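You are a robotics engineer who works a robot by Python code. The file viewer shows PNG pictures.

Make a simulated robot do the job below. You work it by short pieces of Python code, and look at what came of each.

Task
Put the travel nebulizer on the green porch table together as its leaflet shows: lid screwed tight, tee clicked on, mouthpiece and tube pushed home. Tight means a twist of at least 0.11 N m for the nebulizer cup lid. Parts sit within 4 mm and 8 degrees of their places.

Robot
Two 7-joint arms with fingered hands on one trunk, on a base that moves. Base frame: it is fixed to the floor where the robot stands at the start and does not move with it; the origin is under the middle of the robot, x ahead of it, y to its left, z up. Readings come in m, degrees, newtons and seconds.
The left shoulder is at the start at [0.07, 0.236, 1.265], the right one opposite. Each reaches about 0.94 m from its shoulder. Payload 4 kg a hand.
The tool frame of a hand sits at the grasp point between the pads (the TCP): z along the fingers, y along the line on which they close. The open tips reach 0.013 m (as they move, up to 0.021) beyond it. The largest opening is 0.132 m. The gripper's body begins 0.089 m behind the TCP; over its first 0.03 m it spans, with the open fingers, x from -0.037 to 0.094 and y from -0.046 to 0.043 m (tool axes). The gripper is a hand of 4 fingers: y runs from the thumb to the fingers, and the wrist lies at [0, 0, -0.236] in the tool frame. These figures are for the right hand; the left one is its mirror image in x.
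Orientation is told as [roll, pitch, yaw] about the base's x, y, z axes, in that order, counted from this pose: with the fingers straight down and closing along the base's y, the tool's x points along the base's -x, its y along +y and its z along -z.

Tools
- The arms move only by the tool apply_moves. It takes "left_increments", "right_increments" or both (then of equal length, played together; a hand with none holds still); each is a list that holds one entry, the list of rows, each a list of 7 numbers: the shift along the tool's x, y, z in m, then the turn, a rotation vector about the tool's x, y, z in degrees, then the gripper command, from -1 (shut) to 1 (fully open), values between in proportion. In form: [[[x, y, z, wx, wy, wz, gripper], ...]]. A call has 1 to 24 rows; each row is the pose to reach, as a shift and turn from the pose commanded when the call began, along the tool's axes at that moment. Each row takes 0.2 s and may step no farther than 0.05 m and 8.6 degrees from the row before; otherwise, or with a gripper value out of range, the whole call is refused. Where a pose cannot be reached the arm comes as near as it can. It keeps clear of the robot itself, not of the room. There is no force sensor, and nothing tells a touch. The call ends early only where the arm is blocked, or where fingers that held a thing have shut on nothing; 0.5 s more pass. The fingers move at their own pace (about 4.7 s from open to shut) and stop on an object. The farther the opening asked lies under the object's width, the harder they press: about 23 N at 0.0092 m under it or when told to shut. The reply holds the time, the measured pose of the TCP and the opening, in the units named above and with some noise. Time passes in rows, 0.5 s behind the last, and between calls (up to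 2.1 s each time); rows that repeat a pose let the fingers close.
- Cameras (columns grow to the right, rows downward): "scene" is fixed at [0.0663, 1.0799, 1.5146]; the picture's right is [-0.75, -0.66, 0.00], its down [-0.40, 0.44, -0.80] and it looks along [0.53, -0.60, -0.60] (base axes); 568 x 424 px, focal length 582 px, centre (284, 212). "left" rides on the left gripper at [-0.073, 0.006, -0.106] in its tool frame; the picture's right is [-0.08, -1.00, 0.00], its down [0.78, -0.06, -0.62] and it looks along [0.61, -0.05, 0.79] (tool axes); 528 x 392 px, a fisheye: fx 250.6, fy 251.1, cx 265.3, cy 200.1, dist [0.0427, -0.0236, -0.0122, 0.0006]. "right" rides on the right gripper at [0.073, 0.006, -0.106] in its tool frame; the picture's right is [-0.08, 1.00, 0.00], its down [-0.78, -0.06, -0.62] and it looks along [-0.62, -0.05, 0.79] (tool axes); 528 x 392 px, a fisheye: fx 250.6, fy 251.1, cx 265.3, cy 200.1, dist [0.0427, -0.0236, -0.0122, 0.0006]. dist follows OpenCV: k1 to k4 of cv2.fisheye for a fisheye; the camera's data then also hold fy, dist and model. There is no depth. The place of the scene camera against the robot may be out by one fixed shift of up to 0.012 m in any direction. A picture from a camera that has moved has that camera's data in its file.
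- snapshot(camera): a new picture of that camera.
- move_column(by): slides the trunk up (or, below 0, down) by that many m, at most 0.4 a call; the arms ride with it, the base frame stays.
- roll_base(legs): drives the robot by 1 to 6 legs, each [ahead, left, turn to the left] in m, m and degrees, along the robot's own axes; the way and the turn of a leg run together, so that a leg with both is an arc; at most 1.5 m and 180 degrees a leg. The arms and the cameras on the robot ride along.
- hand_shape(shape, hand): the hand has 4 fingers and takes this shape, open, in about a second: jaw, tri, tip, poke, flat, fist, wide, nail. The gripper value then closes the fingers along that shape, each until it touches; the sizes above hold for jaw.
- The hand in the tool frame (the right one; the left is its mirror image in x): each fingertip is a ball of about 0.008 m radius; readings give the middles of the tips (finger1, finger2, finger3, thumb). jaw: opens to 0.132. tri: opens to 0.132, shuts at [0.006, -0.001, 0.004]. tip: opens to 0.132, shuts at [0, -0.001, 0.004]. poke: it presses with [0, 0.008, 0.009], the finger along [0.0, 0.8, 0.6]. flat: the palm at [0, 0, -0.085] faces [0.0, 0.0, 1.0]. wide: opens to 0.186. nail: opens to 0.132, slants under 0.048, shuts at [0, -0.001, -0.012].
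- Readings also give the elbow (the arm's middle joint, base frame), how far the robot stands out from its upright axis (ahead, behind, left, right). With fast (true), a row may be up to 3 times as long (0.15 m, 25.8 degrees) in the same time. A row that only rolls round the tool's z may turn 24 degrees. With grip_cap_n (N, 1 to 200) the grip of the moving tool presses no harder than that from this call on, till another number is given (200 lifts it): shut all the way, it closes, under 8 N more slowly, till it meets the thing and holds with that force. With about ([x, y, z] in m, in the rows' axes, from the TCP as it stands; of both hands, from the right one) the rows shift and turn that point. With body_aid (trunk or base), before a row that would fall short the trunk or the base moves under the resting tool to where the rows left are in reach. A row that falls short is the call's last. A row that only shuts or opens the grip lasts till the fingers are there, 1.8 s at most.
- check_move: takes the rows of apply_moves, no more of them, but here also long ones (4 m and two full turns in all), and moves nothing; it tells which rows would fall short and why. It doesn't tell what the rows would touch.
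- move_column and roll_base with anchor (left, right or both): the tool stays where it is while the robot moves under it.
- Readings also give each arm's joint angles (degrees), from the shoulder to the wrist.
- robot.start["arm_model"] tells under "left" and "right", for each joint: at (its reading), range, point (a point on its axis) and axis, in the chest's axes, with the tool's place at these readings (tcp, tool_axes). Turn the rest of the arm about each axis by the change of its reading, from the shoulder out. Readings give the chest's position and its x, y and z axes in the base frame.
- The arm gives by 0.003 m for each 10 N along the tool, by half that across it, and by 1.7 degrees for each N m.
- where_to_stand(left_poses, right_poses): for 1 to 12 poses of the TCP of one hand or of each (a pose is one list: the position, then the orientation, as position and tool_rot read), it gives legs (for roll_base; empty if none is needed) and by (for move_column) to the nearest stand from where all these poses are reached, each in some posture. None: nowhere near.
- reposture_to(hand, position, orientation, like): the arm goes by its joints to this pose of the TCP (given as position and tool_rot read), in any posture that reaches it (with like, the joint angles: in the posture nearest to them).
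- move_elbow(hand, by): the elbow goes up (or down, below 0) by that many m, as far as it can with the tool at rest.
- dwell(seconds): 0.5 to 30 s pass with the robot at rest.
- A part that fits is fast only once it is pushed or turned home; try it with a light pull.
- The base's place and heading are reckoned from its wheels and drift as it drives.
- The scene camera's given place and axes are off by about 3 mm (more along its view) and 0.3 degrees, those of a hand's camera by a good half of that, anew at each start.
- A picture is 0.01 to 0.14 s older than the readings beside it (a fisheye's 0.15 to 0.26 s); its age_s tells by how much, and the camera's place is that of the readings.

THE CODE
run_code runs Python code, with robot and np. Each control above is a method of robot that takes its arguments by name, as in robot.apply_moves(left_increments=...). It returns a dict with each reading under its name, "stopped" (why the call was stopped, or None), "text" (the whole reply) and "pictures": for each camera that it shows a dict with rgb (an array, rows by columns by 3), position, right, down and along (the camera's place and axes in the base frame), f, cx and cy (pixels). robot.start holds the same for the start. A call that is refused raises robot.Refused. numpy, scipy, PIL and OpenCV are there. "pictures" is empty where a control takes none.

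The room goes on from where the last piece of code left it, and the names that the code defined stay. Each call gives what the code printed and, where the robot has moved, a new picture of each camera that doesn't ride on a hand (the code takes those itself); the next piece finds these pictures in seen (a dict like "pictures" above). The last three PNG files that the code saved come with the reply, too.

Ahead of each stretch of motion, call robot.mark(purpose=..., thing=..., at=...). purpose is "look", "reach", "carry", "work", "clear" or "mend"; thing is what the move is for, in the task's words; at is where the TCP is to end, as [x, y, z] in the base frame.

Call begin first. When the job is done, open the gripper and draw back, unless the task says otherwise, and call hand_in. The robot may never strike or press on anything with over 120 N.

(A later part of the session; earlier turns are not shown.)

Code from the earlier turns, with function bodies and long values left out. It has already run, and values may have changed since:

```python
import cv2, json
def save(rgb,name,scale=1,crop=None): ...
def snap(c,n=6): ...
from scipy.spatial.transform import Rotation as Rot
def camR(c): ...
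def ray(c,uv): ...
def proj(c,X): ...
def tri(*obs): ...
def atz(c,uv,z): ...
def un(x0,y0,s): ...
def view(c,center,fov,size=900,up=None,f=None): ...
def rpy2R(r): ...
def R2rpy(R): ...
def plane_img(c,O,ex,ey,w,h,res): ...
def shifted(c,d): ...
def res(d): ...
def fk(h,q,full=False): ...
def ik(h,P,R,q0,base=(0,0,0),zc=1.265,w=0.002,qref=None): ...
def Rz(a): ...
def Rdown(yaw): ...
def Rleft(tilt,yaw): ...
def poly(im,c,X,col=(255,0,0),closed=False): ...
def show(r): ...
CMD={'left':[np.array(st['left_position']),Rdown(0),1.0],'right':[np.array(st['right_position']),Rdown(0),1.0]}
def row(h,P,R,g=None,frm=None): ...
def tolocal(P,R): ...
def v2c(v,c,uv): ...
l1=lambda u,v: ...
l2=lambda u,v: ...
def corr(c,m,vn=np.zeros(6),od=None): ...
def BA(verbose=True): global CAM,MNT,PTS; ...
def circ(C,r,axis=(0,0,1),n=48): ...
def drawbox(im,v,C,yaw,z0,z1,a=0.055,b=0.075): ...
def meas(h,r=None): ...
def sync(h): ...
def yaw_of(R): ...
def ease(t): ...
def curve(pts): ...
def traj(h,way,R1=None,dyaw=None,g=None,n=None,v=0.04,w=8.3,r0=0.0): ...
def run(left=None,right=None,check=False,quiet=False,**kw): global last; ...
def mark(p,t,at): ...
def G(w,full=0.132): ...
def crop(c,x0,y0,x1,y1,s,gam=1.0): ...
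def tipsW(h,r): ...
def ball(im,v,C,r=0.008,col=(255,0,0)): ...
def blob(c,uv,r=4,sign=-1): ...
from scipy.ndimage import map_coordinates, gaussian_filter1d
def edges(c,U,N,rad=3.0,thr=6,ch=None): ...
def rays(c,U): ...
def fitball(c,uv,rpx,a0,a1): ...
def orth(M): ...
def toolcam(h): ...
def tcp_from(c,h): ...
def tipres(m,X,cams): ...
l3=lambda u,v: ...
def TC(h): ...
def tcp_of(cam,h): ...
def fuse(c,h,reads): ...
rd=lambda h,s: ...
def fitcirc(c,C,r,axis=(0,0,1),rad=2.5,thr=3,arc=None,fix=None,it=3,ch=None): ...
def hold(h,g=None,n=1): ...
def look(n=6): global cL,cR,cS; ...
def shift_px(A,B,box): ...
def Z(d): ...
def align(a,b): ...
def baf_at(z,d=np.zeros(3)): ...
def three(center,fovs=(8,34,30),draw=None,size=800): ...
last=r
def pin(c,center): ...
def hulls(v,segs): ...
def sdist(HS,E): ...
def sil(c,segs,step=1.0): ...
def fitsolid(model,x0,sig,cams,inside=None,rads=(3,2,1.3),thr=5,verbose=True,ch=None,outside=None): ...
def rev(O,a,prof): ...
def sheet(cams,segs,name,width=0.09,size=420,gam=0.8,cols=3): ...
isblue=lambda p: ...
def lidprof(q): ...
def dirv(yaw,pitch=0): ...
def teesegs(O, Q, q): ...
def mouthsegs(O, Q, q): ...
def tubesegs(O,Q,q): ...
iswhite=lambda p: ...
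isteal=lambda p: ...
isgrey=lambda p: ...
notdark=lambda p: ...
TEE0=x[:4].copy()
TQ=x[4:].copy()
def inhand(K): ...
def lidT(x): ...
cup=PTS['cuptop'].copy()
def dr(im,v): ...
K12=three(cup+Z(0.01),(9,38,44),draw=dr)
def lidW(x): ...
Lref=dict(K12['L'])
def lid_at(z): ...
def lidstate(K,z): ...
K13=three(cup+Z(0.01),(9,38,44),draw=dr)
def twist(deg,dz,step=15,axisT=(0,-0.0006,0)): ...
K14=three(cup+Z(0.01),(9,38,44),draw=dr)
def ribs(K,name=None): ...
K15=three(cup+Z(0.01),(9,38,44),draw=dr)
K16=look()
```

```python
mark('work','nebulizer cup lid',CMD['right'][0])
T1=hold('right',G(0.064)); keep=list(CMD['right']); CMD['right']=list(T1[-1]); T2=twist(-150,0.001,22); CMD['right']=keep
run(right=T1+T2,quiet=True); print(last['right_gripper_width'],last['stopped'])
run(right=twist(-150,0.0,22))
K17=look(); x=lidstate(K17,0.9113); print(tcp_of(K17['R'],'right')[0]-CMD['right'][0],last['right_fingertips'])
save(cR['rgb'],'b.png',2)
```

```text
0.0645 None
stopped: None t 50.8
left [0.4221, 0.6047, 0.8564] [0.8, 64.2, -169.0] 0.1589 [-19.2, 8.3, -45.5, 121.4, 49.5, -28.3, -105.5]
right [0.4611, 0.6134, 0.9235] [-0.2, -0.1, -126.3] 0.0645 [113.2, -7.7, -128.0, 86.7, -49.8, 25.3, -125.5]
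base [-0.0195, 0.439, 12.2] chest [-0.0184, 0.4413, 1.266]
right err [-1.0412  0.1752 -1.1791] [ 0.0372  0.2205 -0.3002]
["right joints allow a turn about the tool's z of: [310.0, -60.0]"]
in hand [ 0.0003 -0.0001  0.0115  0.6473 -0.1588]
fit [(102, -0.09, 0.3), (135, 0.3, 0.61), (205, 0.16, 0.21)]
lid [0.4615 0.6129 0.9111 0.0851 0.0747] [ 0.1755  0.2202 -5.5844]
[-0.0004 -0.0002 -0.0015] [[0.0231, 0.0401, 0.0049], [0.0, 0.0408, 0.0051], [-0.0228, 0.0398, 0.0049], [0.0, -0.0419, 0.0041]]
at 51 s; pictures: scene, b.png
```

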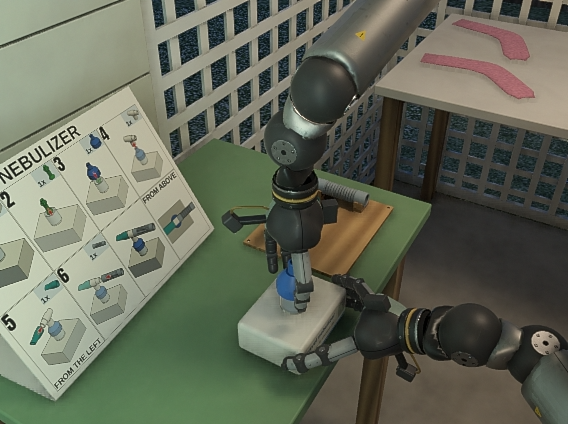

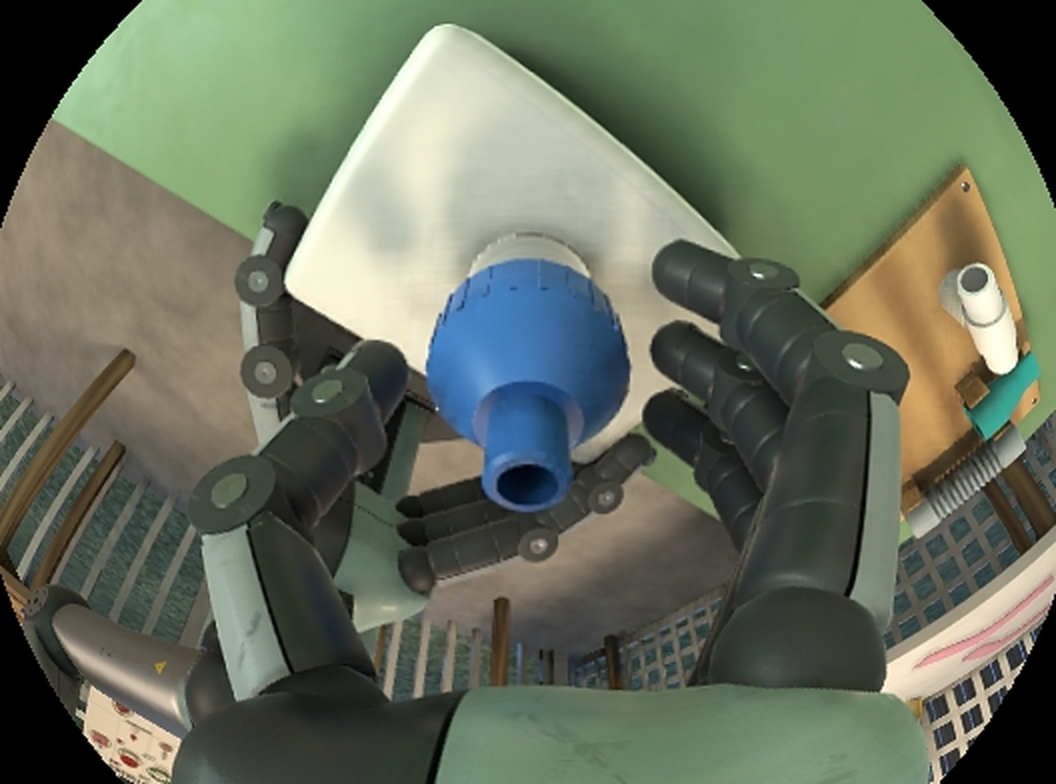

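```python
T1=hold('right',-1); run(right=T1,quiet=True,grip_cap_n=11); print(last['right_gripper_width'],last['right_fingertips'])
K18=look()
run(right=twist(67.5,-0.0006,14))
K19=look(); x=lidstate(K19,0.9108); print(tcp_of(K19['R'],'right')[0]-CMD['right'][0],last['right_fingertips'])
save(np.vstack([ribs(K) for K in (K17,K18,K19)]),'a.png'); save(cR['rgb'],'b.png',2)
```

```text
0.0395 [[0.0236, 0.0203, 0.0047], [0.0003, 0.0305, 0.0056], [-0.0229, 0.0212, 0.005], [0.0002, -0.032, 0.0026]]
stopped: None t 54.6
left [0.4221, 0.6049, 0.8564] [0.7, 64.4, -168.9] 0.1594 [-19.2, 8.2, -45.6, 121.3, 49.6, -28.1, -105.7]
right [0.4615, 0.612, 0.9219] [0.1, -0.3, 166.3] 0.0392 [104.9, -3.2, -116.2, 84.1, -64.3, 17.7, -65.8]
base [-0.0195, 0.439, 12.2] chest [-0.0181, 0.4415, 1.266]
right err [-0.0157 -0.9941 -2.1791] [-0.0267  0.3151 -0.1997]
["right joints allow a turn about the tool's z of: [240.0, -130.0]"]
in hand [ 0.0007 -0.0004  0.0112  0.4195 -0.056 ]
fit [(193, -0.39, 0.53), (76, 0.63, 0.46), (192, 0.12, 0.18)]
lid [0.4622 0.6124 0.9099 0.0666 0.109 ] [ 0.8353 -0.2848 -6.7596]
[ 0.0003 -0.0011 -0.0025] [[0.0236, 0.0203, 0.0047], [0.0003, 0.0305, 0.0056], [-0.023, 0.0202, 0.005], [0.0002, -0.032, 0.0026]]
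at 55 s; pictures: scene, a.png, b.png
```

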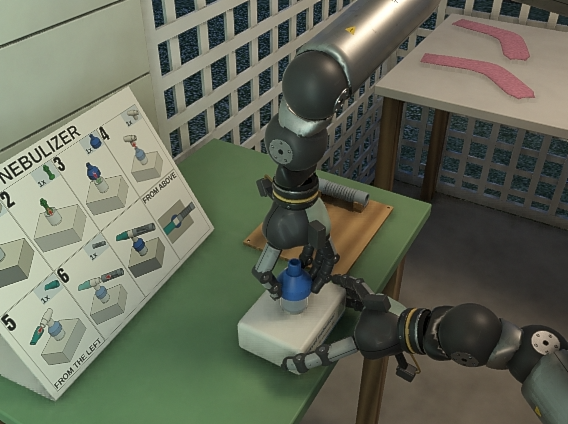

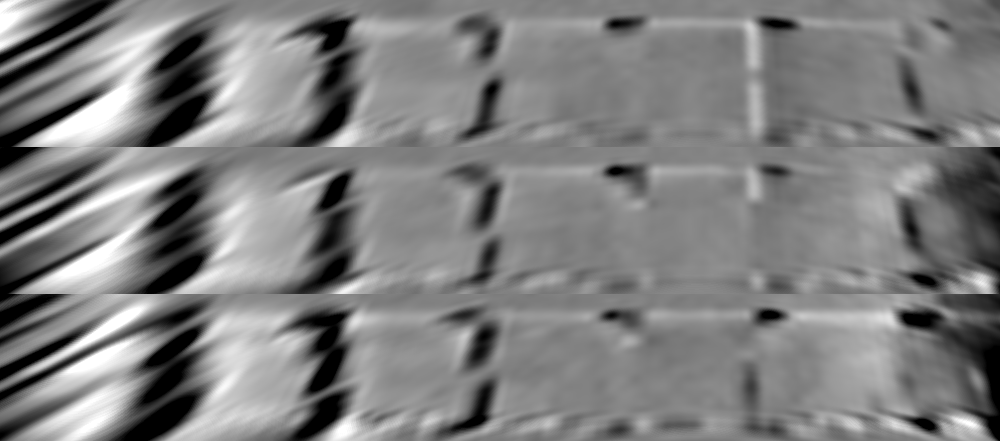

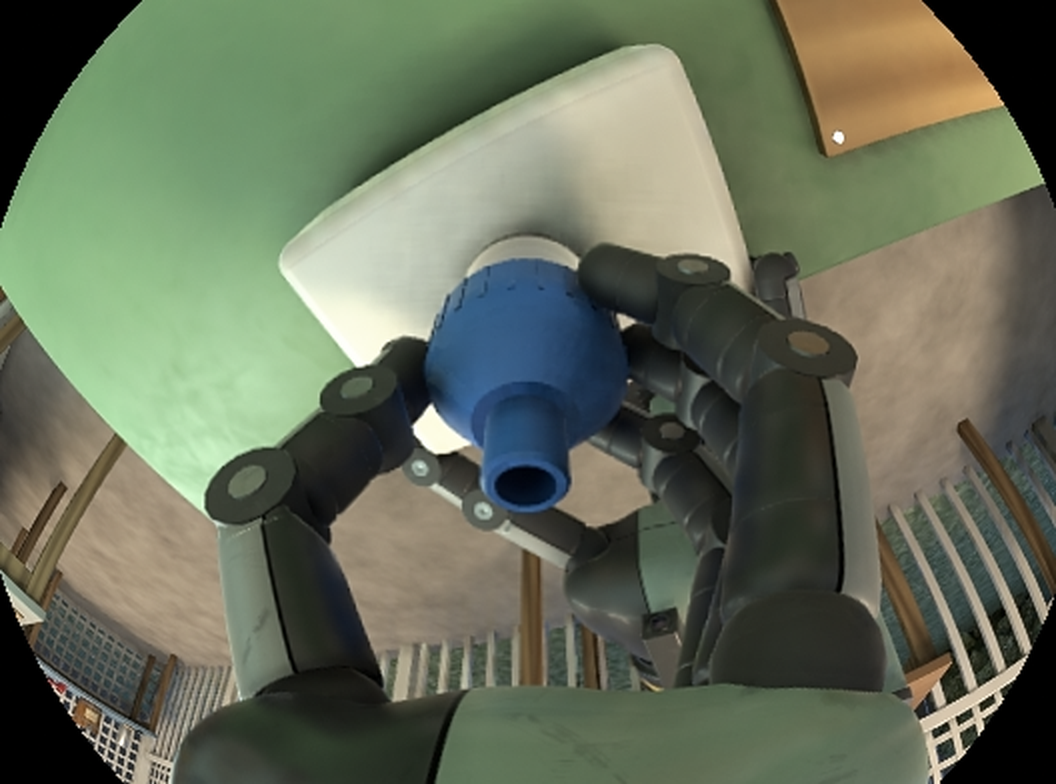

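```python
run(right=twist(37.5,-0.0002,10))
K20=look(); x=lidstate(K20,0.910); print(tcp_of(K20['R'],'right')[0]-CMD['right'][0],last['right_fingertips'])
print('box in left',shift_px(K12['L'],K19['L'],(200,150,380,230)),shift_px(K12['L'],K20['L'],(200,150,380,230)))
save(np.vstack([ribs(K) for K in (K18,K19,K20)]),'a.png')
save(np.hstack([view(K['L'],cup+Z(0.01),28,450,up=[0,0,1])['rgb'] for K in (K17,K19,K20)]),'b.png')
```

```text
stopped: None t 55.7
left [0.4221, 0.6048, 0.8564] [0.7, 64.4, -168.9] 0.1594 [-19.2, 8.2, -45.6, 121.3, 49.6, -28.1, -105.7]
right [0.4613, 0.6123, 0.9214] [0.1, -0.2, 129.0] 0.039 [100.5, -1.8, -110.2, 82.4, -70.9, 13.2, -31.8]
base [-0.0195, 0.439, 12.2] chest [-0.0181, 0.4415, 1.266]
right err [ 0.1105 -0.8999 -2.4791] [0.0925 0.2036 0.0002]
["right joints allow a turn about the tool's z of: [210.0, -160.0]"]
in hand [ 0.0006 -0.0005  0.0111  0.7334  0.146 ]
fit [(197, -0.34, 0.45), (27, 0.64, 0.34), (185, 0.08, 0.14)]
lid [ 0.462   0.6125  0.9095  0.5111 -0.6763] [ 0.6147 -0.2386 -7.1863]
[ 0.0002 -0.0009 -0.003 ] [[0.0236, 0.0203, 0.0047], [0.0003, 0.0305, 0.0056], [-0.023, 0.0202, 0.005], [0.0002, -0.032, 0.0026]]
box in left (array([-0.02, -0.05]), 0.999) (array([ 0.  , -0.03]), 0.998)
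at 56 s; pictures: scene, a.png, b.png
```

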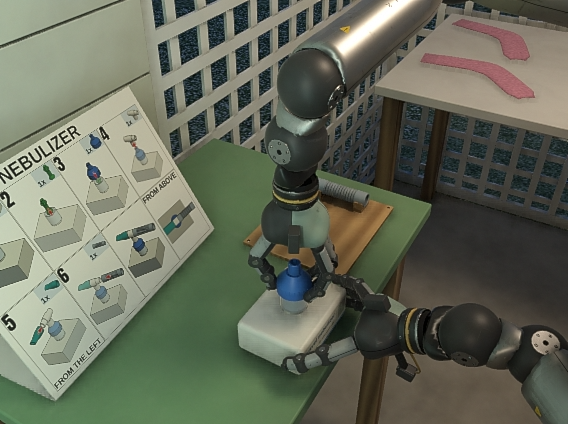

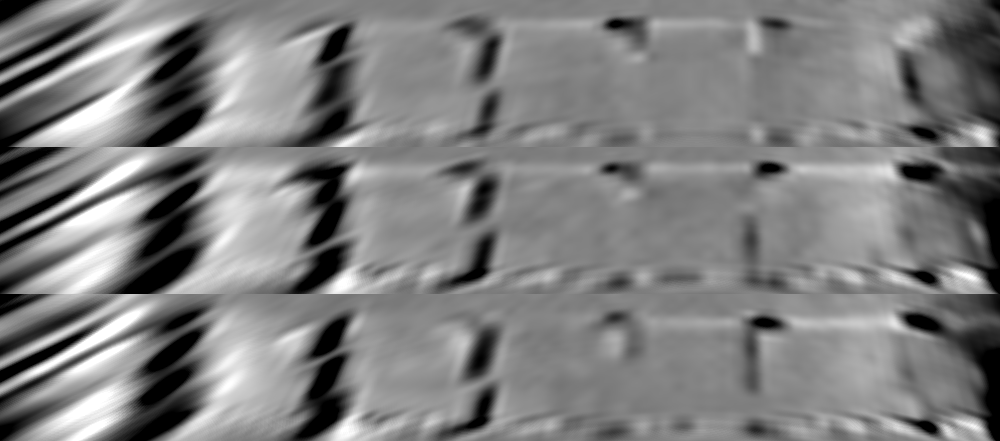

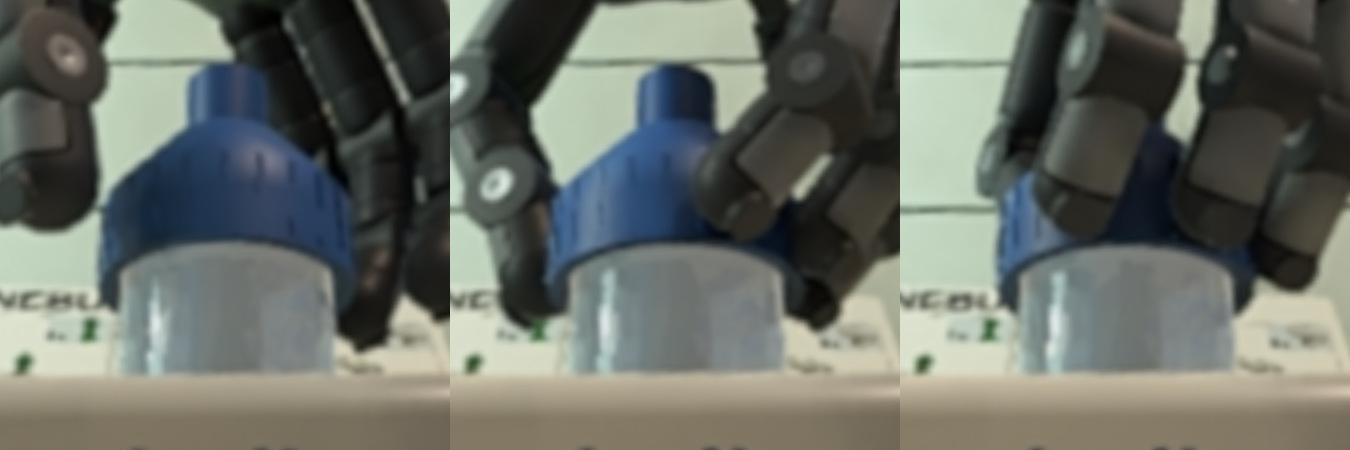

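```python
def phase(K):
    p=ribs(K)[15:115,120:570].mean(0); p=p-p.mean(); a=np.arange(120,570)*0.1
    return np.angle(-(p*np.exp(2j*np.pi*a/15)).sum())/2/np.pi*15
print([round(phase(K),2) for K in (K12,K13,K14,K15,K16,K17,K18,K19,K20)])
def lid_edge(K):
    v=view(dict(Lref,rgb=K['L']['rgb']),cup+Z(0.0),28,450,up=[0,0,1]); g=v['rgb'][150:260,205:245,0].mean(1); d=gaussian_filter1d(g,1.5,order=1); i=d.argmax(); w=d[i-4:i+5]
    return 150+(w*np.arange(i-4,i+5)).sum()/w.sum()
print([round(lid_edge(K),2) for K in (K13,K14,K15,K16,K17,K18,K19,K20)])
KS=[K20]; ph0=phase(K20); total=435
for i in range(2):
    run(right=twist(52.5,-0.0004,13.2),quiet=True); total+=52.5
    K=look(); KS.append(K); ph=phase(K); print(total,ph,lid_edge(K),last['right_position'],last['right_tool_rot'],last['right_joint angles'][6],last['right_fingertips'],shift_px(K12['L'],K['L'],(200,150,380,230)))
    if abs(ph-ph0)>0.8 or last['stopped']: break
save(np.vstack([ribs(K) for K in KS]),'a.png'); save(cR['rgb'],'b.png',2)
```

```text
[np.float64(3.95), np.float64(3.48), np.float64(3.41), np.float64(3.27), np.float64(3.4), np.float64(3.54), np.float64(3.38), np.float64(2.47), np.float64(2.51)]
[np.float64(188.16), np.float64(193.16), np.float64(200.93), np.float64(200.96), np.float64(201.88), np.float64(201.87), np.float64(204.11), np.float64(205.13)]
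487.5 2.598249671974396 206.92445125576197 [0.4615, 0.6125, 0.9227] [0.0, 0.2, 76.3] 21.4 [[0.0236, 0.0203, 0.0047], [0.0009, 0.0296, 0.0066], [-0.023, 0.0202, 0.005], [0.0002, -0.032, 0.0026]] (array([-0.22, -0.01]), 0.997)
540.0 2.5435101159553364 210.89441726739204 [0.4616, 0.6133, 0.9212] [0.1, 0.1, 23.9] 73.7 [[0.0236, 0.0203, 0.0047], [0.0009, 0.0296, 0.0066], [-0.0232, 0.0214, 0.0055], [0.0002, -0.032, 0.0026]] (array([ 0.02, -0.16]), 0.997)
at 58 s; pictures: scene, a.png, b.png
```

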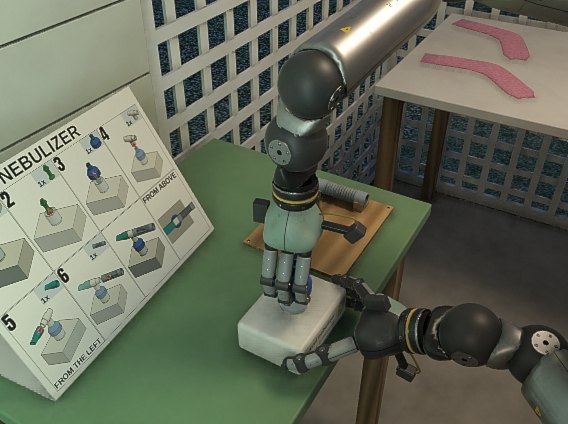

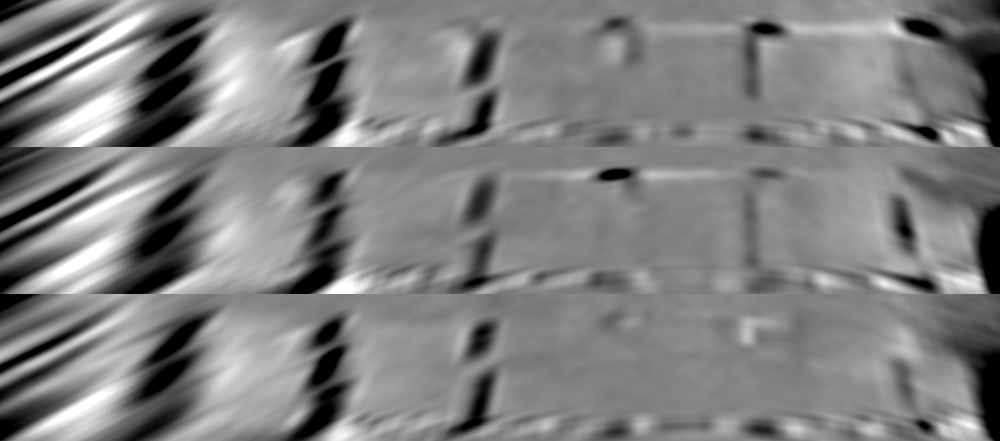

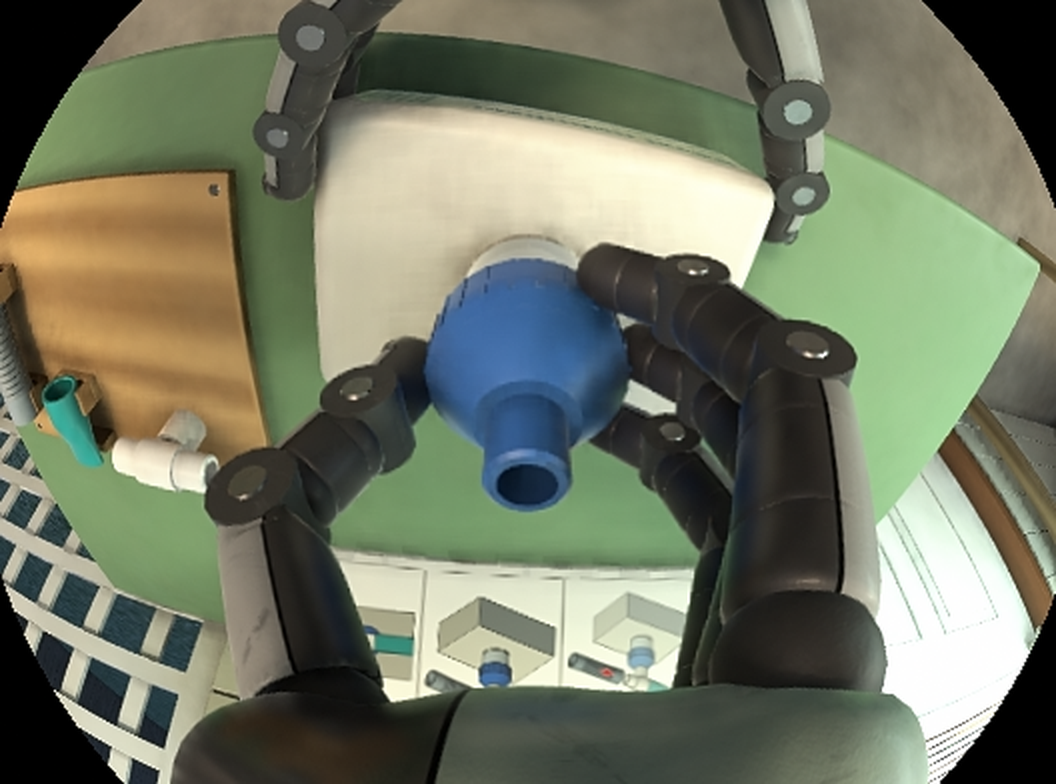

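```python
for d in (52.5,37.5):
    run(right=twist(d,-0.0004*d/52.5,13.2),quiet=True); total+=d
    K=look(); KS.append(K); ph=phase(K); print(total,ph,lid_edge(K),last['right_position'],last['right_tool_rot'],last['right_joint angles'][6],last['right_fingertips'],shift_px(K12['L'],K['L'],(200,150,380,230)),last['stopped'])
    if abs(ph-ph0)>0.8 or last['stopped']: break
x=lidstate(K,0.909)
save(np.vstack([ribs(K) for K in KS]),'a.png'); save(cR['rgb'],'b.png',2)
```

```text
592.5 3.0454085129129944 212.88634809402697 [0.4619, 0.6132, 0.9209] [0.3, 0.1, -28.6] 126.6 [[0.0236, 0.0203, 0.0047], [0.0009, 0.0296, 0.0066], [-0.0232, 0.0214, 0.0055], [0.0002, -0.032, 0.0026]] (array([ 0.09, -0.1 ]), 0.997) None
630.0 2.527708789022194 213.95703167070727 [0.4619, 0.6131, 0.9197] [0.1, 0.2, -66.1] 162.7 [[0.0236, 0.0203, 0.0047], [0.0002, 0.0299, 0.0054], [-0.0227, 0.0199, 0.0047], [0.0002, -0.032, 0.0026]] (array([ 0.08, -0.16]), 0.997) None
in hand [ 0.0006 -0.0004  0.0112  0.9748  0.1715]
fit [(200, -0.5, 0.64), (98, 0.23, 0.33), (171, -0.0, 0.21)]
lid [ 0.4613  0.6128  0.909  -0.1835  0.735 ] [-0.0346  0.0837 -7.6813]
at 60 s; pictures: scene, a.png, b.png
```

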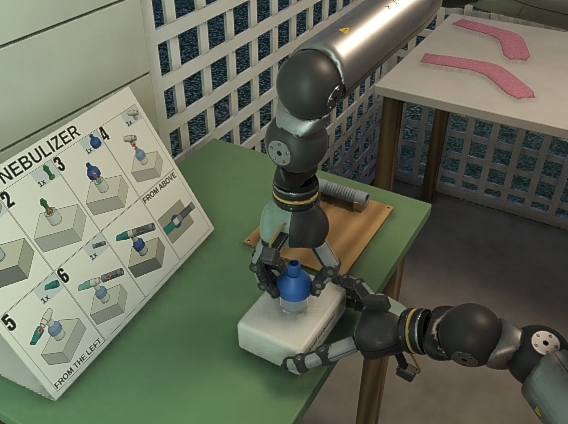

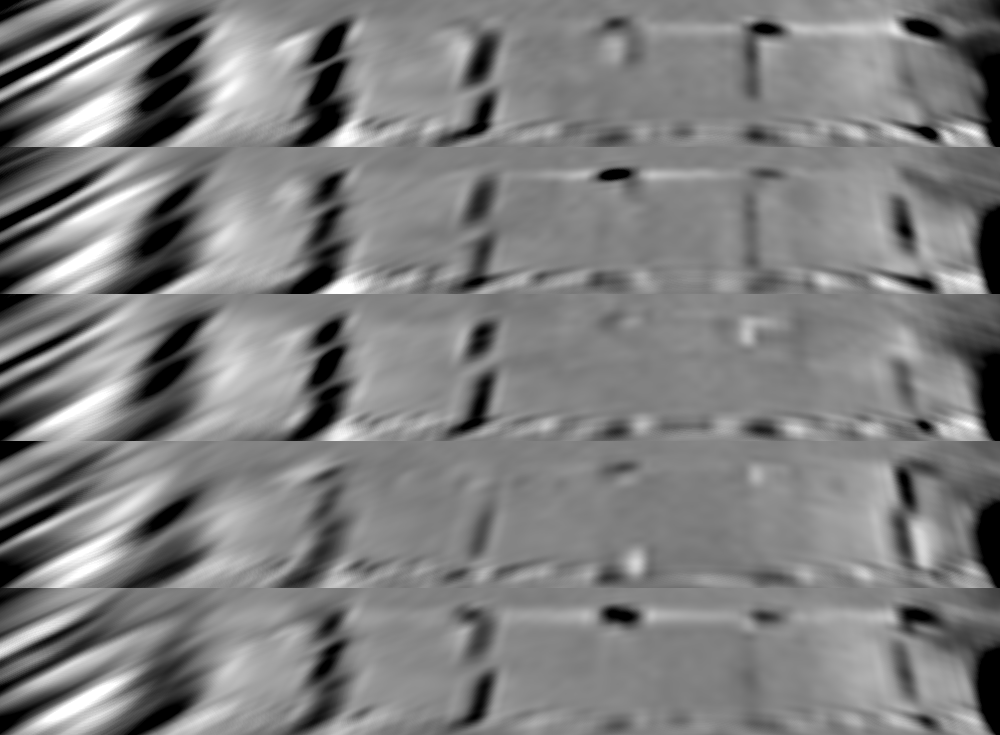

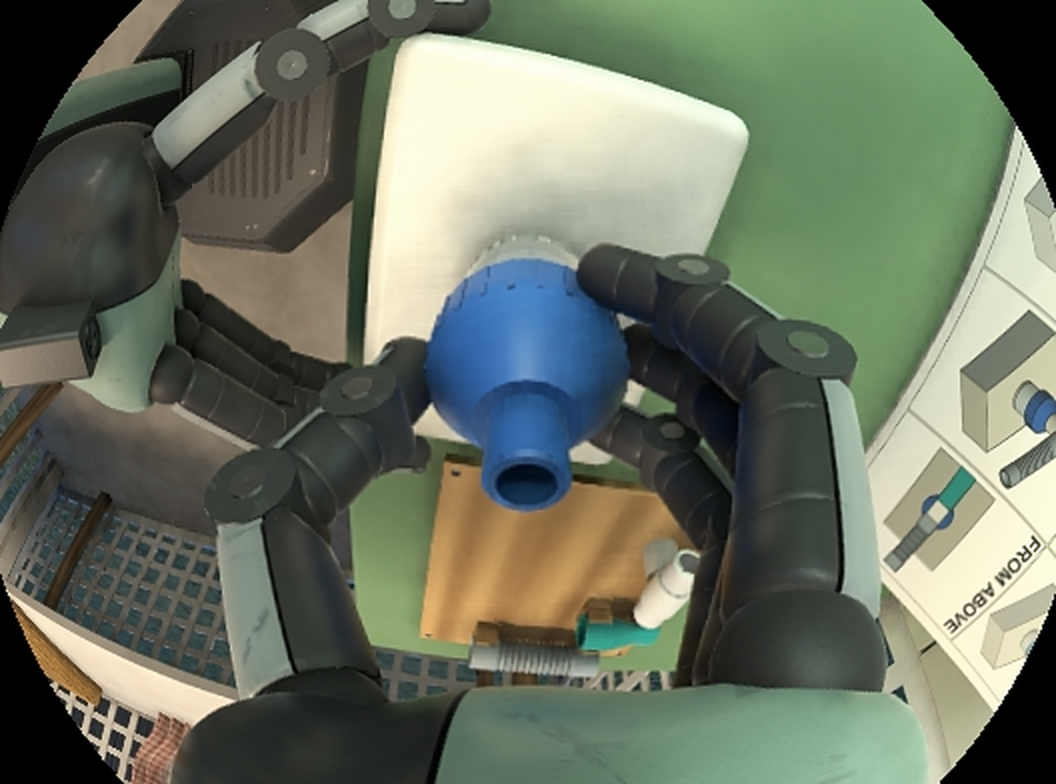

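```python
mark('work','nebulizer cup lid',CMD['right'][0])
T1=hold('right',G(0.064)); keep=list(CMD['right']); CMD['right']=list(T1[-1]); T2=twist(-150,0.0005,22); CMD['right']=keep
run(right=T1+T2,quiet=True); print(last['right_gripper_width'],last['stopped'])
T1=twist(-165,0.0,23.6); T1.append((T1[-1][0],T1[-1][1],-1))
run(right=T1,grip_cap_n=11)
K=look(); KS=[K]; x=lidstate(K,0.909); ph0=phase(K); print(ph0,lid_edge(K),last['right_fingertips'])
for d in (67.5,37.5,37.5):
    run(right=twist(d,-0.0004*d/52.5,13.6),quiet=True); total+=d
    K=look(); KS.append(K); ph=phase(K); print(total,ph,lid_edge(K),last['right_position'],last['right_tool_rot'],last['right_joint angles'][6],last['right_fingertips'],shift_px(K12['L'],K['L'],(200,150,380,230)),last['stopped'])
    if abs(ph-ph0)>1.3 or last['stopped']: break
x=lidstate(K,0.908)
save(np.vstack([ribs(K) for K in KS]),'a.png'); save(cR['rgb'],'b.png',2)
```

```text
0.0646 None
stopped: None t 67.3
left [0.4221, 0.6049, 0.8564] [0.7, 64.3, -168.9] 0.1593 [-19.2, 8.2, -45.5, 121.3, 49.6, -28.2, -105.7]
right [0.4625, 0.6116, 0.9214] [-0.1, -0.2, -111.0] 0.0397 [112.8, -7.7, -127.9, 86.5, -50.0, 25.1, -140.9]
base [-0.0195, 0.439, 12.2] chest [-0.0173, 0.4402, 1.2638]
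right err [ 0.2841 -1.7625 -1.4934] [-0.1509  0.165  -0.0002]
["right joints allow a turn about the tool's z of: [330.0, -40.0]"]
in hand [ 0.001  -0.0008  0.0115  0.7385 -0.1895]
fit [(137, -0.04, 0.53), (104, 0.32, 0.53), (165, 0.16, 0.22)]
lid [0.461  0.6128 0.9088 0.3654 0.1369] [-0.3218  0.1109 -7.8143]
2.024489781760476 214.20023527173976 [[0.0243, 0.0192, 0.0048], [0.0004, 0.0297, 0.0051], [-0.0235, 0.0195, 0.0048], [0.0001, -0.0334, 0.0031]]
697.5 1.467842931295474 217.17378036330243 [0.4614, 0.6122, 0.9213] [0.1, -0.4, -178.5] -81.2 [[0.0228, 0.0189, 0.0062], [0.0004, 0.0297, 0.0051], [-0.0231, 0.02, 0.005], [-0.0006, -0.0328, 0.0034]] (array([ 0.07, -0.15]), 0.998) None
735.0 5.952288721481899 218.04746621174206 [0.4621, 0.6114, 0.9198] [0.0, -0.1, 144.2] -47.0 [[0.0232, 0.0166, 0.0041], [0.0004, 0.0297, 0.0051], [-0.0226, 0.0206, 0.0066], [-0.0006, -0.0328, 0.0034]] (array([ 0.13, -0.13]), 0.997) None
in hand [-0.0007 -0.0011  0.0123  0.5372 -0.0396]
fit [(206, -0.62, 0.58), (62, 0.57, 0.26), (188, 0.12, 0.2)]
lid [ 0.4618  0.6127  0.9073  0.27   -0.2159] [ 0.4258  0.0482 -9.3591]
at 70 s; pictures: scene, a.png, b.png
```

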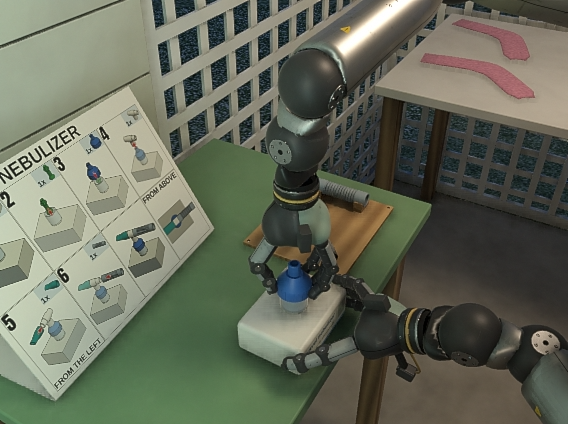

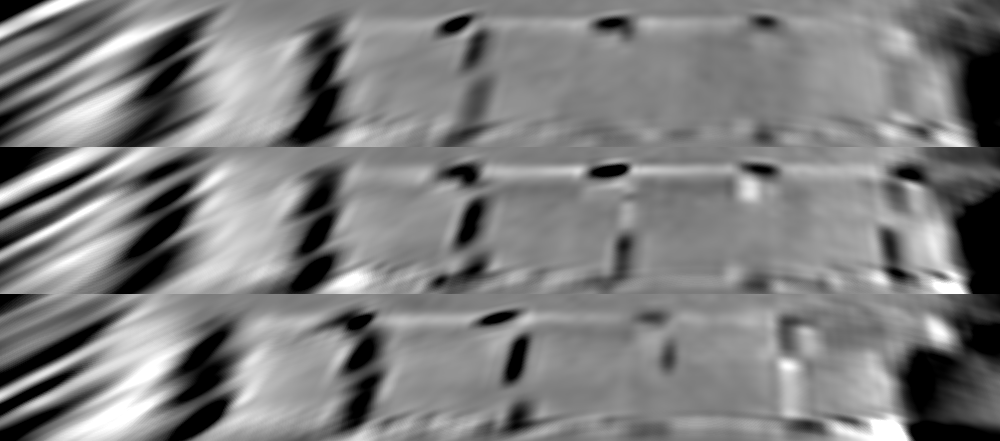

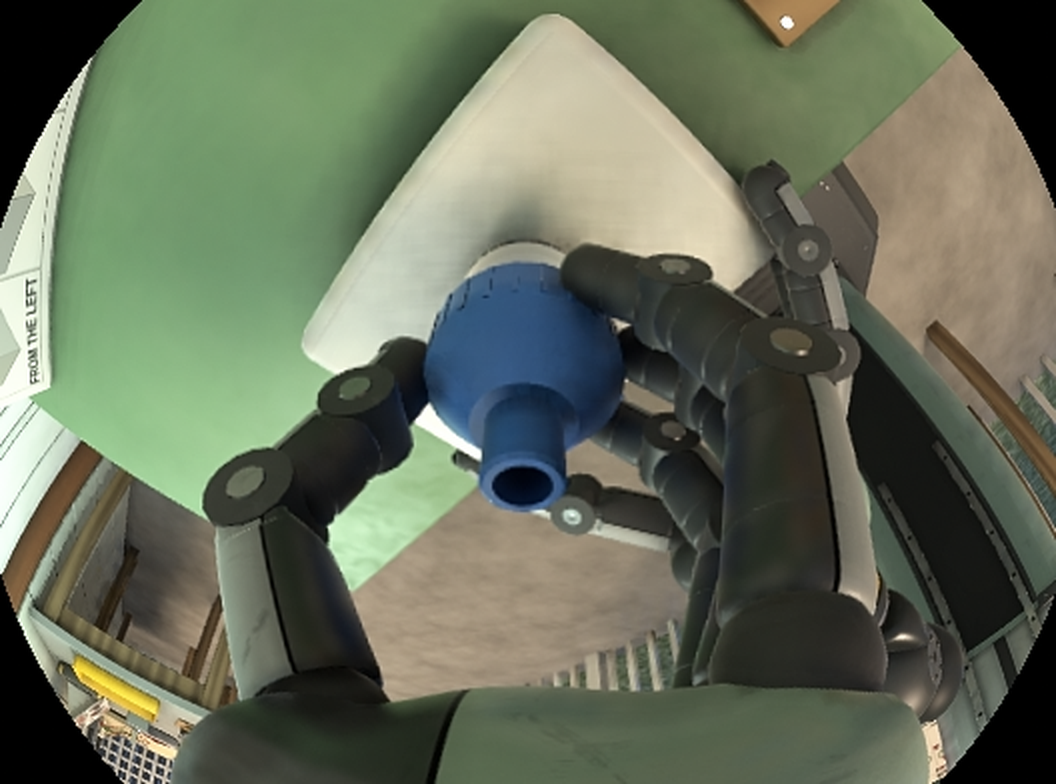

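```python
run(right=twist(6,0,3))
K=look(); KS.append(K); print(phase(KS[-2]),phase(K),lid_edge(K),last['right_fingertips'],shift_px(K12['L'],K['L'],(200,150,380,230)))
print([R2rpy(tcp_of(k['R'],'right')[1])[2] for k in KS],R2rpy(CMD['right'][1]))
x=lidstate(K,0.908)
save(np.vstack([ribs(K) for K in KS]),'a.png')
save(np.hstack([255*(view(dict(Lref,rgb=k['L']['rgb']),cup+Z(0.01),24,600,up=[0,0,1])['rgb']/255)**.6 for k in KS[-2:]]),'b.png')
```

```text
stopped: None t 70.4
left [0.4221, 0.6049, 0.8564] [0.7, 64.3, -168.9] 0.1593 [-19.2, 8.3, -45.5, 121.4, 49.6, -28.2, -105.6]
right [0.4618, 0.6104, 0.9212] [0.0, -0.1, 138.6] 0.0379 [99.8, -1.4, -109.4, 82.4, -71.8, 12.1, -42.0]
base [-0.0195, 0.4389, 12.2] chest [-0.0187, 0.4406, 1.2646]
right err [ 0.5457 -2.7316 -0.8934] [0.0665 0.0747 0.6   ]
["right joints allow a turn about the tool's z of: [220.0, -150.0]"]
5.952288721481899 -1.743025174117941 218.08986385265348 [[0.0231, 0.0149, 0.0046], [0.0004, 0.0297, 0.0051], [-0.0229, 0.0218, 0.0057], [-0.0006, -0.0328, 0.0034]] (array([ 0.21, -0.12]), 0.996)
[np.float64(-111.01955431111935), np.float64(-178.5498173034892), np.float64(144.17513751827676), np.float64(138.5902675192608)] [  0.   0. 138.]
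in hand [-0.0021 -0.0008  0.0122  0.6939 -0.0401]
fit [(200, -0.54, 0.52), (56, 0.35, 0.27), (190, 0.18, 0.2)]
lid [ 0.4615  0.6129  0.9082  0.3971 -0.234 ] [ 0.1203  0.2536 -8.4701]
at 70 s; pictures: scene, a.png, b.png
```

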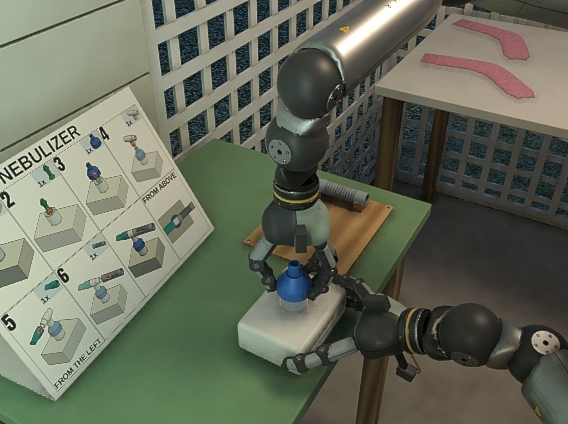

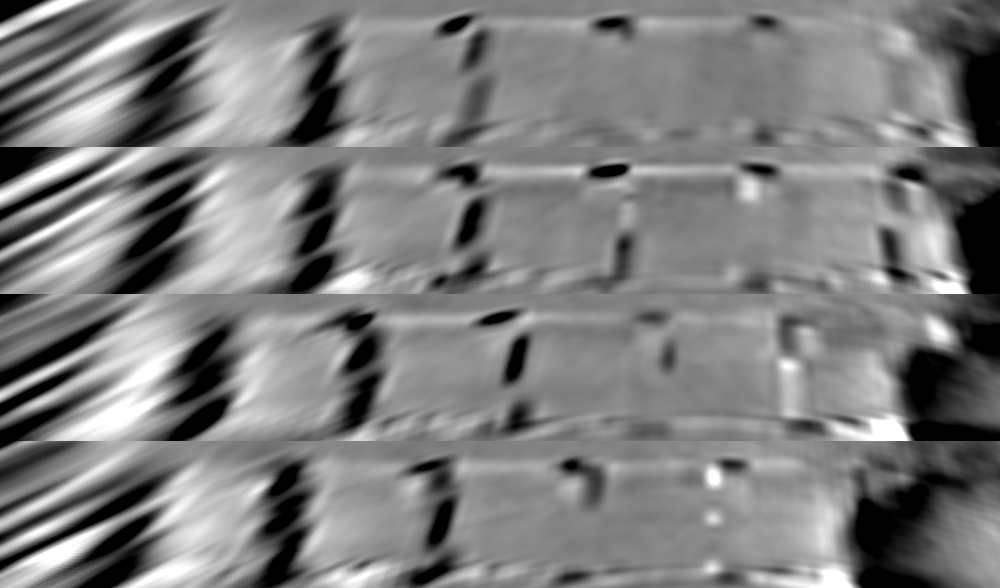

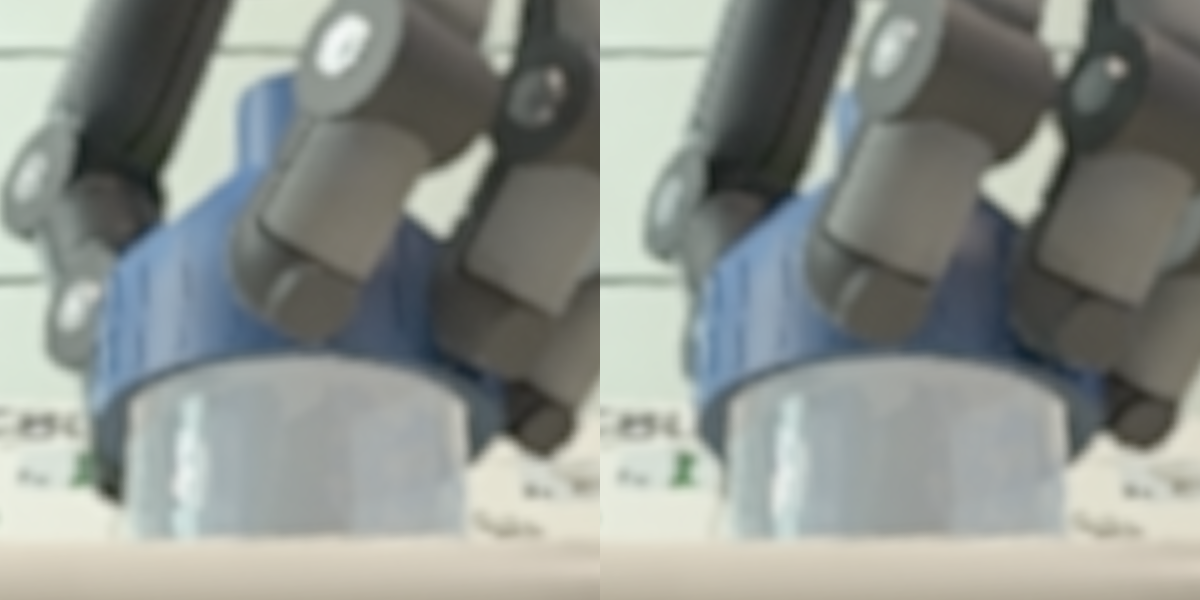

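```python
p=CMD['right'][0]
mark('clear','nebulizer cup lid',p+Z(0.08))
run(right=hold('right',G(0.064)),quiet=True)
K21=look(); x=lidstate(K21,0.908); print(phase(K21),last['right_tool_rot'],lid_edge(K21)); LIDF=x.copy()
P,R=tcp_of(K21['R'],'right'); print(P-CMD['right'][0]); CMD['right'][0]=(P+CMD['right'][0])/2
tgt=TEE0[:3]+Z(0.036)
TR=traj('right',[np.r_[p[:2],1.01],np.r_[tgt[:2],0.98],tgt],Rdown(TEE0[3]),r0=0.1)
TR=[(a,b_,G(0.064) if a[2]<0.97 and i<4 else G(0.044)) for i,(a,b_,g) in enumerate(TR)]
print(len(TR)); run(right=TR,check=True)
mark('reach','tee',tgt)
run(right=TR)
K22=look()
save(cL['rgb'][::-1,::-1],'a.png',2); save(cR['rgb'],'b.png',2); save(cS['rgb'],'c.png',5,(200,140,400,350))
```

```text
in hand [-0.0001 -0.      0.0123  0.6115  0.0714]
fit [(219, -0.55, 0.44), (81, 0.15, 0.3), (211, 0.04, 0.12)]
lid [ 0.4615  0.6132  0.9081  0.6557 -0.5254] [ 0.1574  0.5123 -8.5975]
-2.5439374628346965 [0.1, -0.2, 138.1] 218.12750547991743
[ 0.0004 -0.0001 -0.0016]
13
every row is in reach
right fingertips at the last pose, as now bent (base frame): [[0.598, 0.424, 0.894], [0.593, 0.446, 0.894], [0.589, 0.469, 0.893], [0.675, 0.463, 0.895]]
stopped: None t 75.8
left [0.4221, 0.6048, 0.8565] [0.7, 64.3, -168.9] 0.1588 [-19.2, 8.3, -45.5, 121.5, 49.6, -28.2, -105.6]
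right [0.6325, 0.4529, 0.8986] [0.1, -0.3, 101.9] 0.0446 [98.9, 12.8, -120.4, 65.5, -67.0, 19.5, -34.8]
base [-0.0195, 0.439, 12.2] chest [-0.0175, 0.4402, 1.2647]
right err [-1.0183 -2.5596 -0.8676] [0.2731 0.1594 0.1151]
["right joints allow a turn about the tool's z of: [210.0, -150.0]"]
at 76 s; pictures: scene, a.png, b.png, c.png
```

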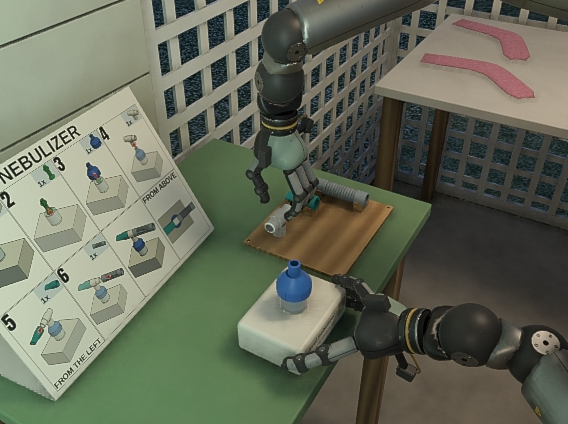

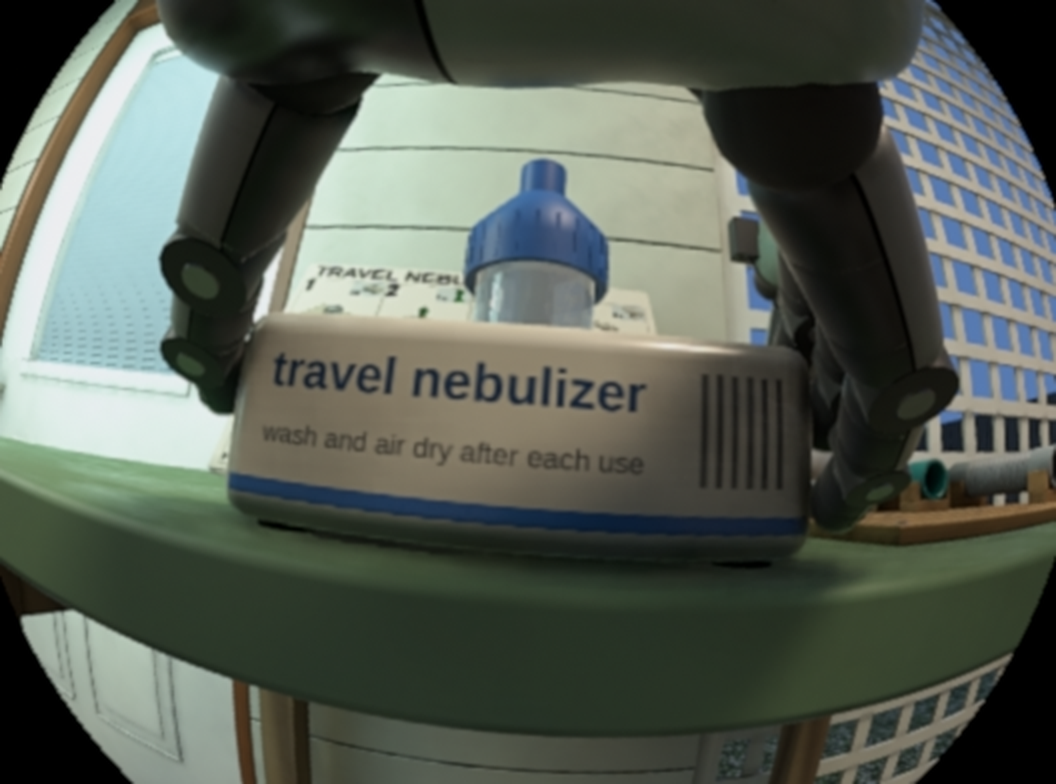

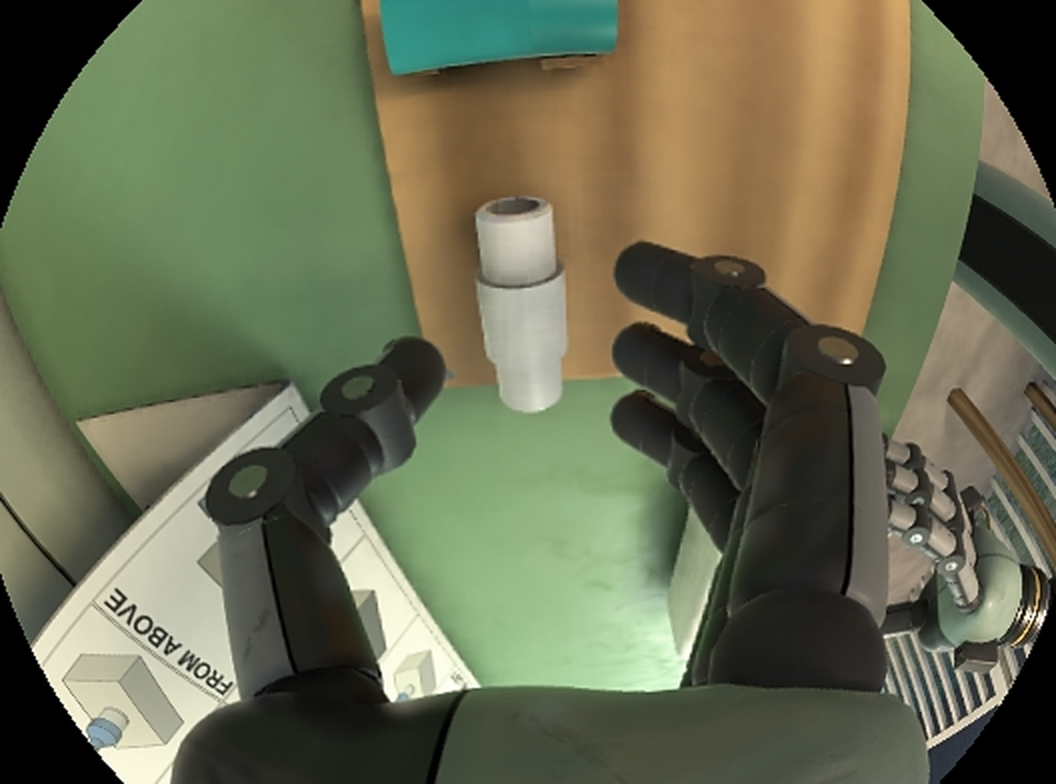

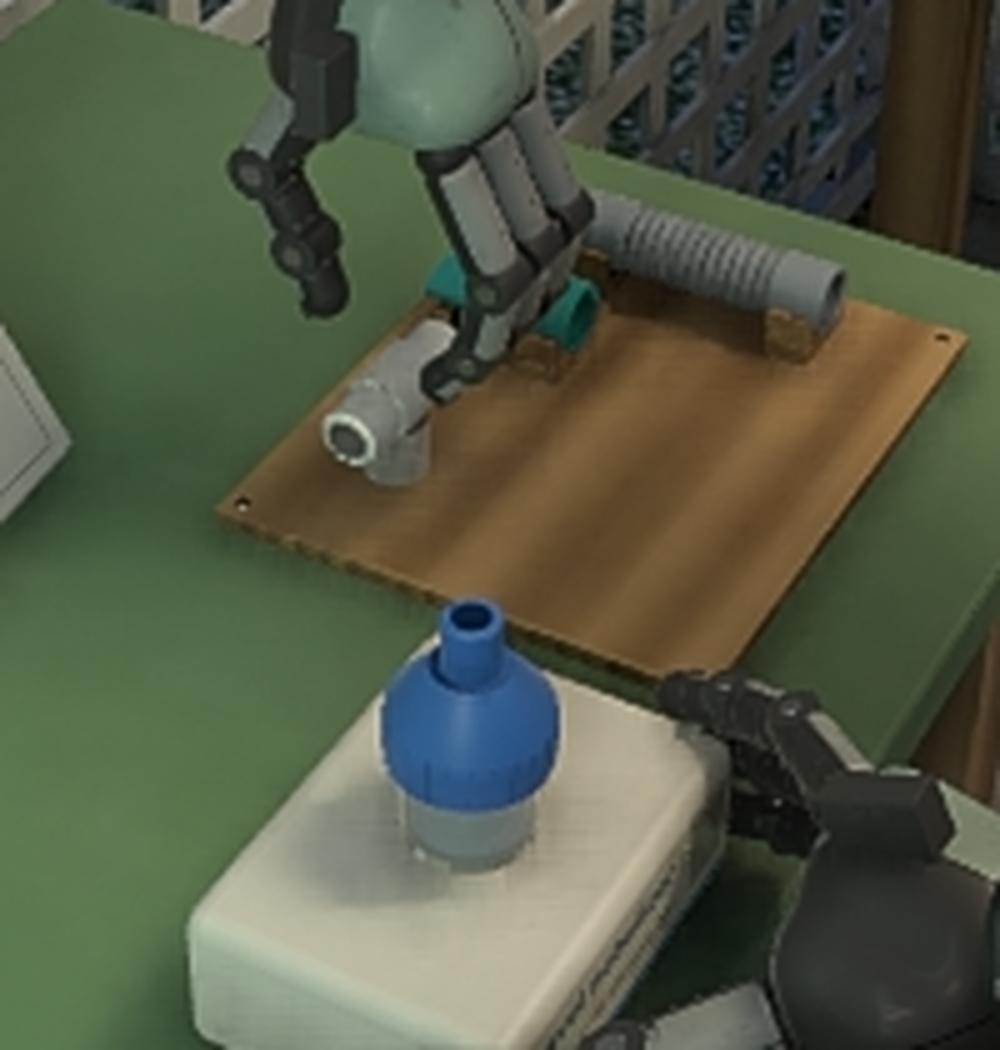

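```python
iswhite=lambda p:(p.min(1)>80)&(p[:,2]>0.8*p[:,0])&(p[:,2]>0.8*p[:,1])&(p[:,2]<1.2*p[:,0])
P,R=tcp_of(K22['R'],'right')
x=fitsolid(lambda x:teesegs(x[:3],Rz(x[3]),TQ),TEE0,[.003,.003,.001,3],[K22['R']],iswhite,rads=(4,2,1.3),outside=notdark); print(x,TEE0,P,R.T@(x[:3]-P))
CMD['right'][0]=P; CMD['right'][1]=R
tgt=x[:3]+Z(0.0045); tgt[2]=(x[2]+TEE0[2])/2+0.0045
mark('reach','tee',tgt)
run(right=traj('right',[tgt],Rdown(101.8),g=G(0.036),v=0.012))
K23=look(); print(last['right_fingertips'])
QT=np.diag([-1.,1,-1])
def rv(x): return Rot.from_rotvec(np.radians(x)).as_matrix()
def teeT(x): return teesegs(x[:3],rv(x[3:6])@QT,TQ)
x=fitsolid(teeT,[0,0,.0045,0,0,0],[.003]*3+[.3,.3,3],[inhand(K23)],iswhite,rads=(4,2,1.3),outside=notdark); print(x); TT=x
v=crop(inhand(K23),190,100,350,260,6)
for u in proj(v,sil(v,teeT(x))[1]): cv2.circle(v['rgb'],(int(u[0]),int(u[1])),1,(255,0,0),-1)
save(v['rgb'],'a.png'); save(cS['rgb'],'c.png',6,(210,130,390,280))
```

```text
fit [(145, 0.04, 0.19)]
[  0.6343   0.4546   0.8639 101.6417] [  0.6335   0.4555   0.8635 101.7851] [0.6326 0.4537 0.8986] [-0.0004 -0.002   0.0348]
stopped: None t 77.1
left [0.422, 0.6048, 0.8565] [0.7, 64.3, -168.9] 0.1588 [-19.2, 8.3, -45.5, 121.5, 49.6, -28.2, -105.7]
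right [0.6342, 0.4563, 0.8689] [0.0, 0.3, 101.9] 0.0344 [95.8, 11.3, -121.4, 62.7, -65.1, 18.3, -35.3]
base [-0.0195, 0.439, 12.2] chest [-0.0175, 0.4403, 1.2647]
right err [-0.1425  1.6609  0.7404] [-0.2936 -0.0616  0.1   ]
["right joints allow a turn about the tool's z of: [220.0, -150.0]"]
[[0.023, 0.0266, 0.0056], [-0.0005, 0.0248, 0.0046], [-0.0234, 0.0263, 0.0053], [-0.0005, -0.0268, 0.003]]
fit [(136, 0.01, 0.23)]
[ 0.0003  0.0004  0.0065 -0.0001  0.1582  0.1565]
at 77 s; pictures: scene, a.png, c.png
```

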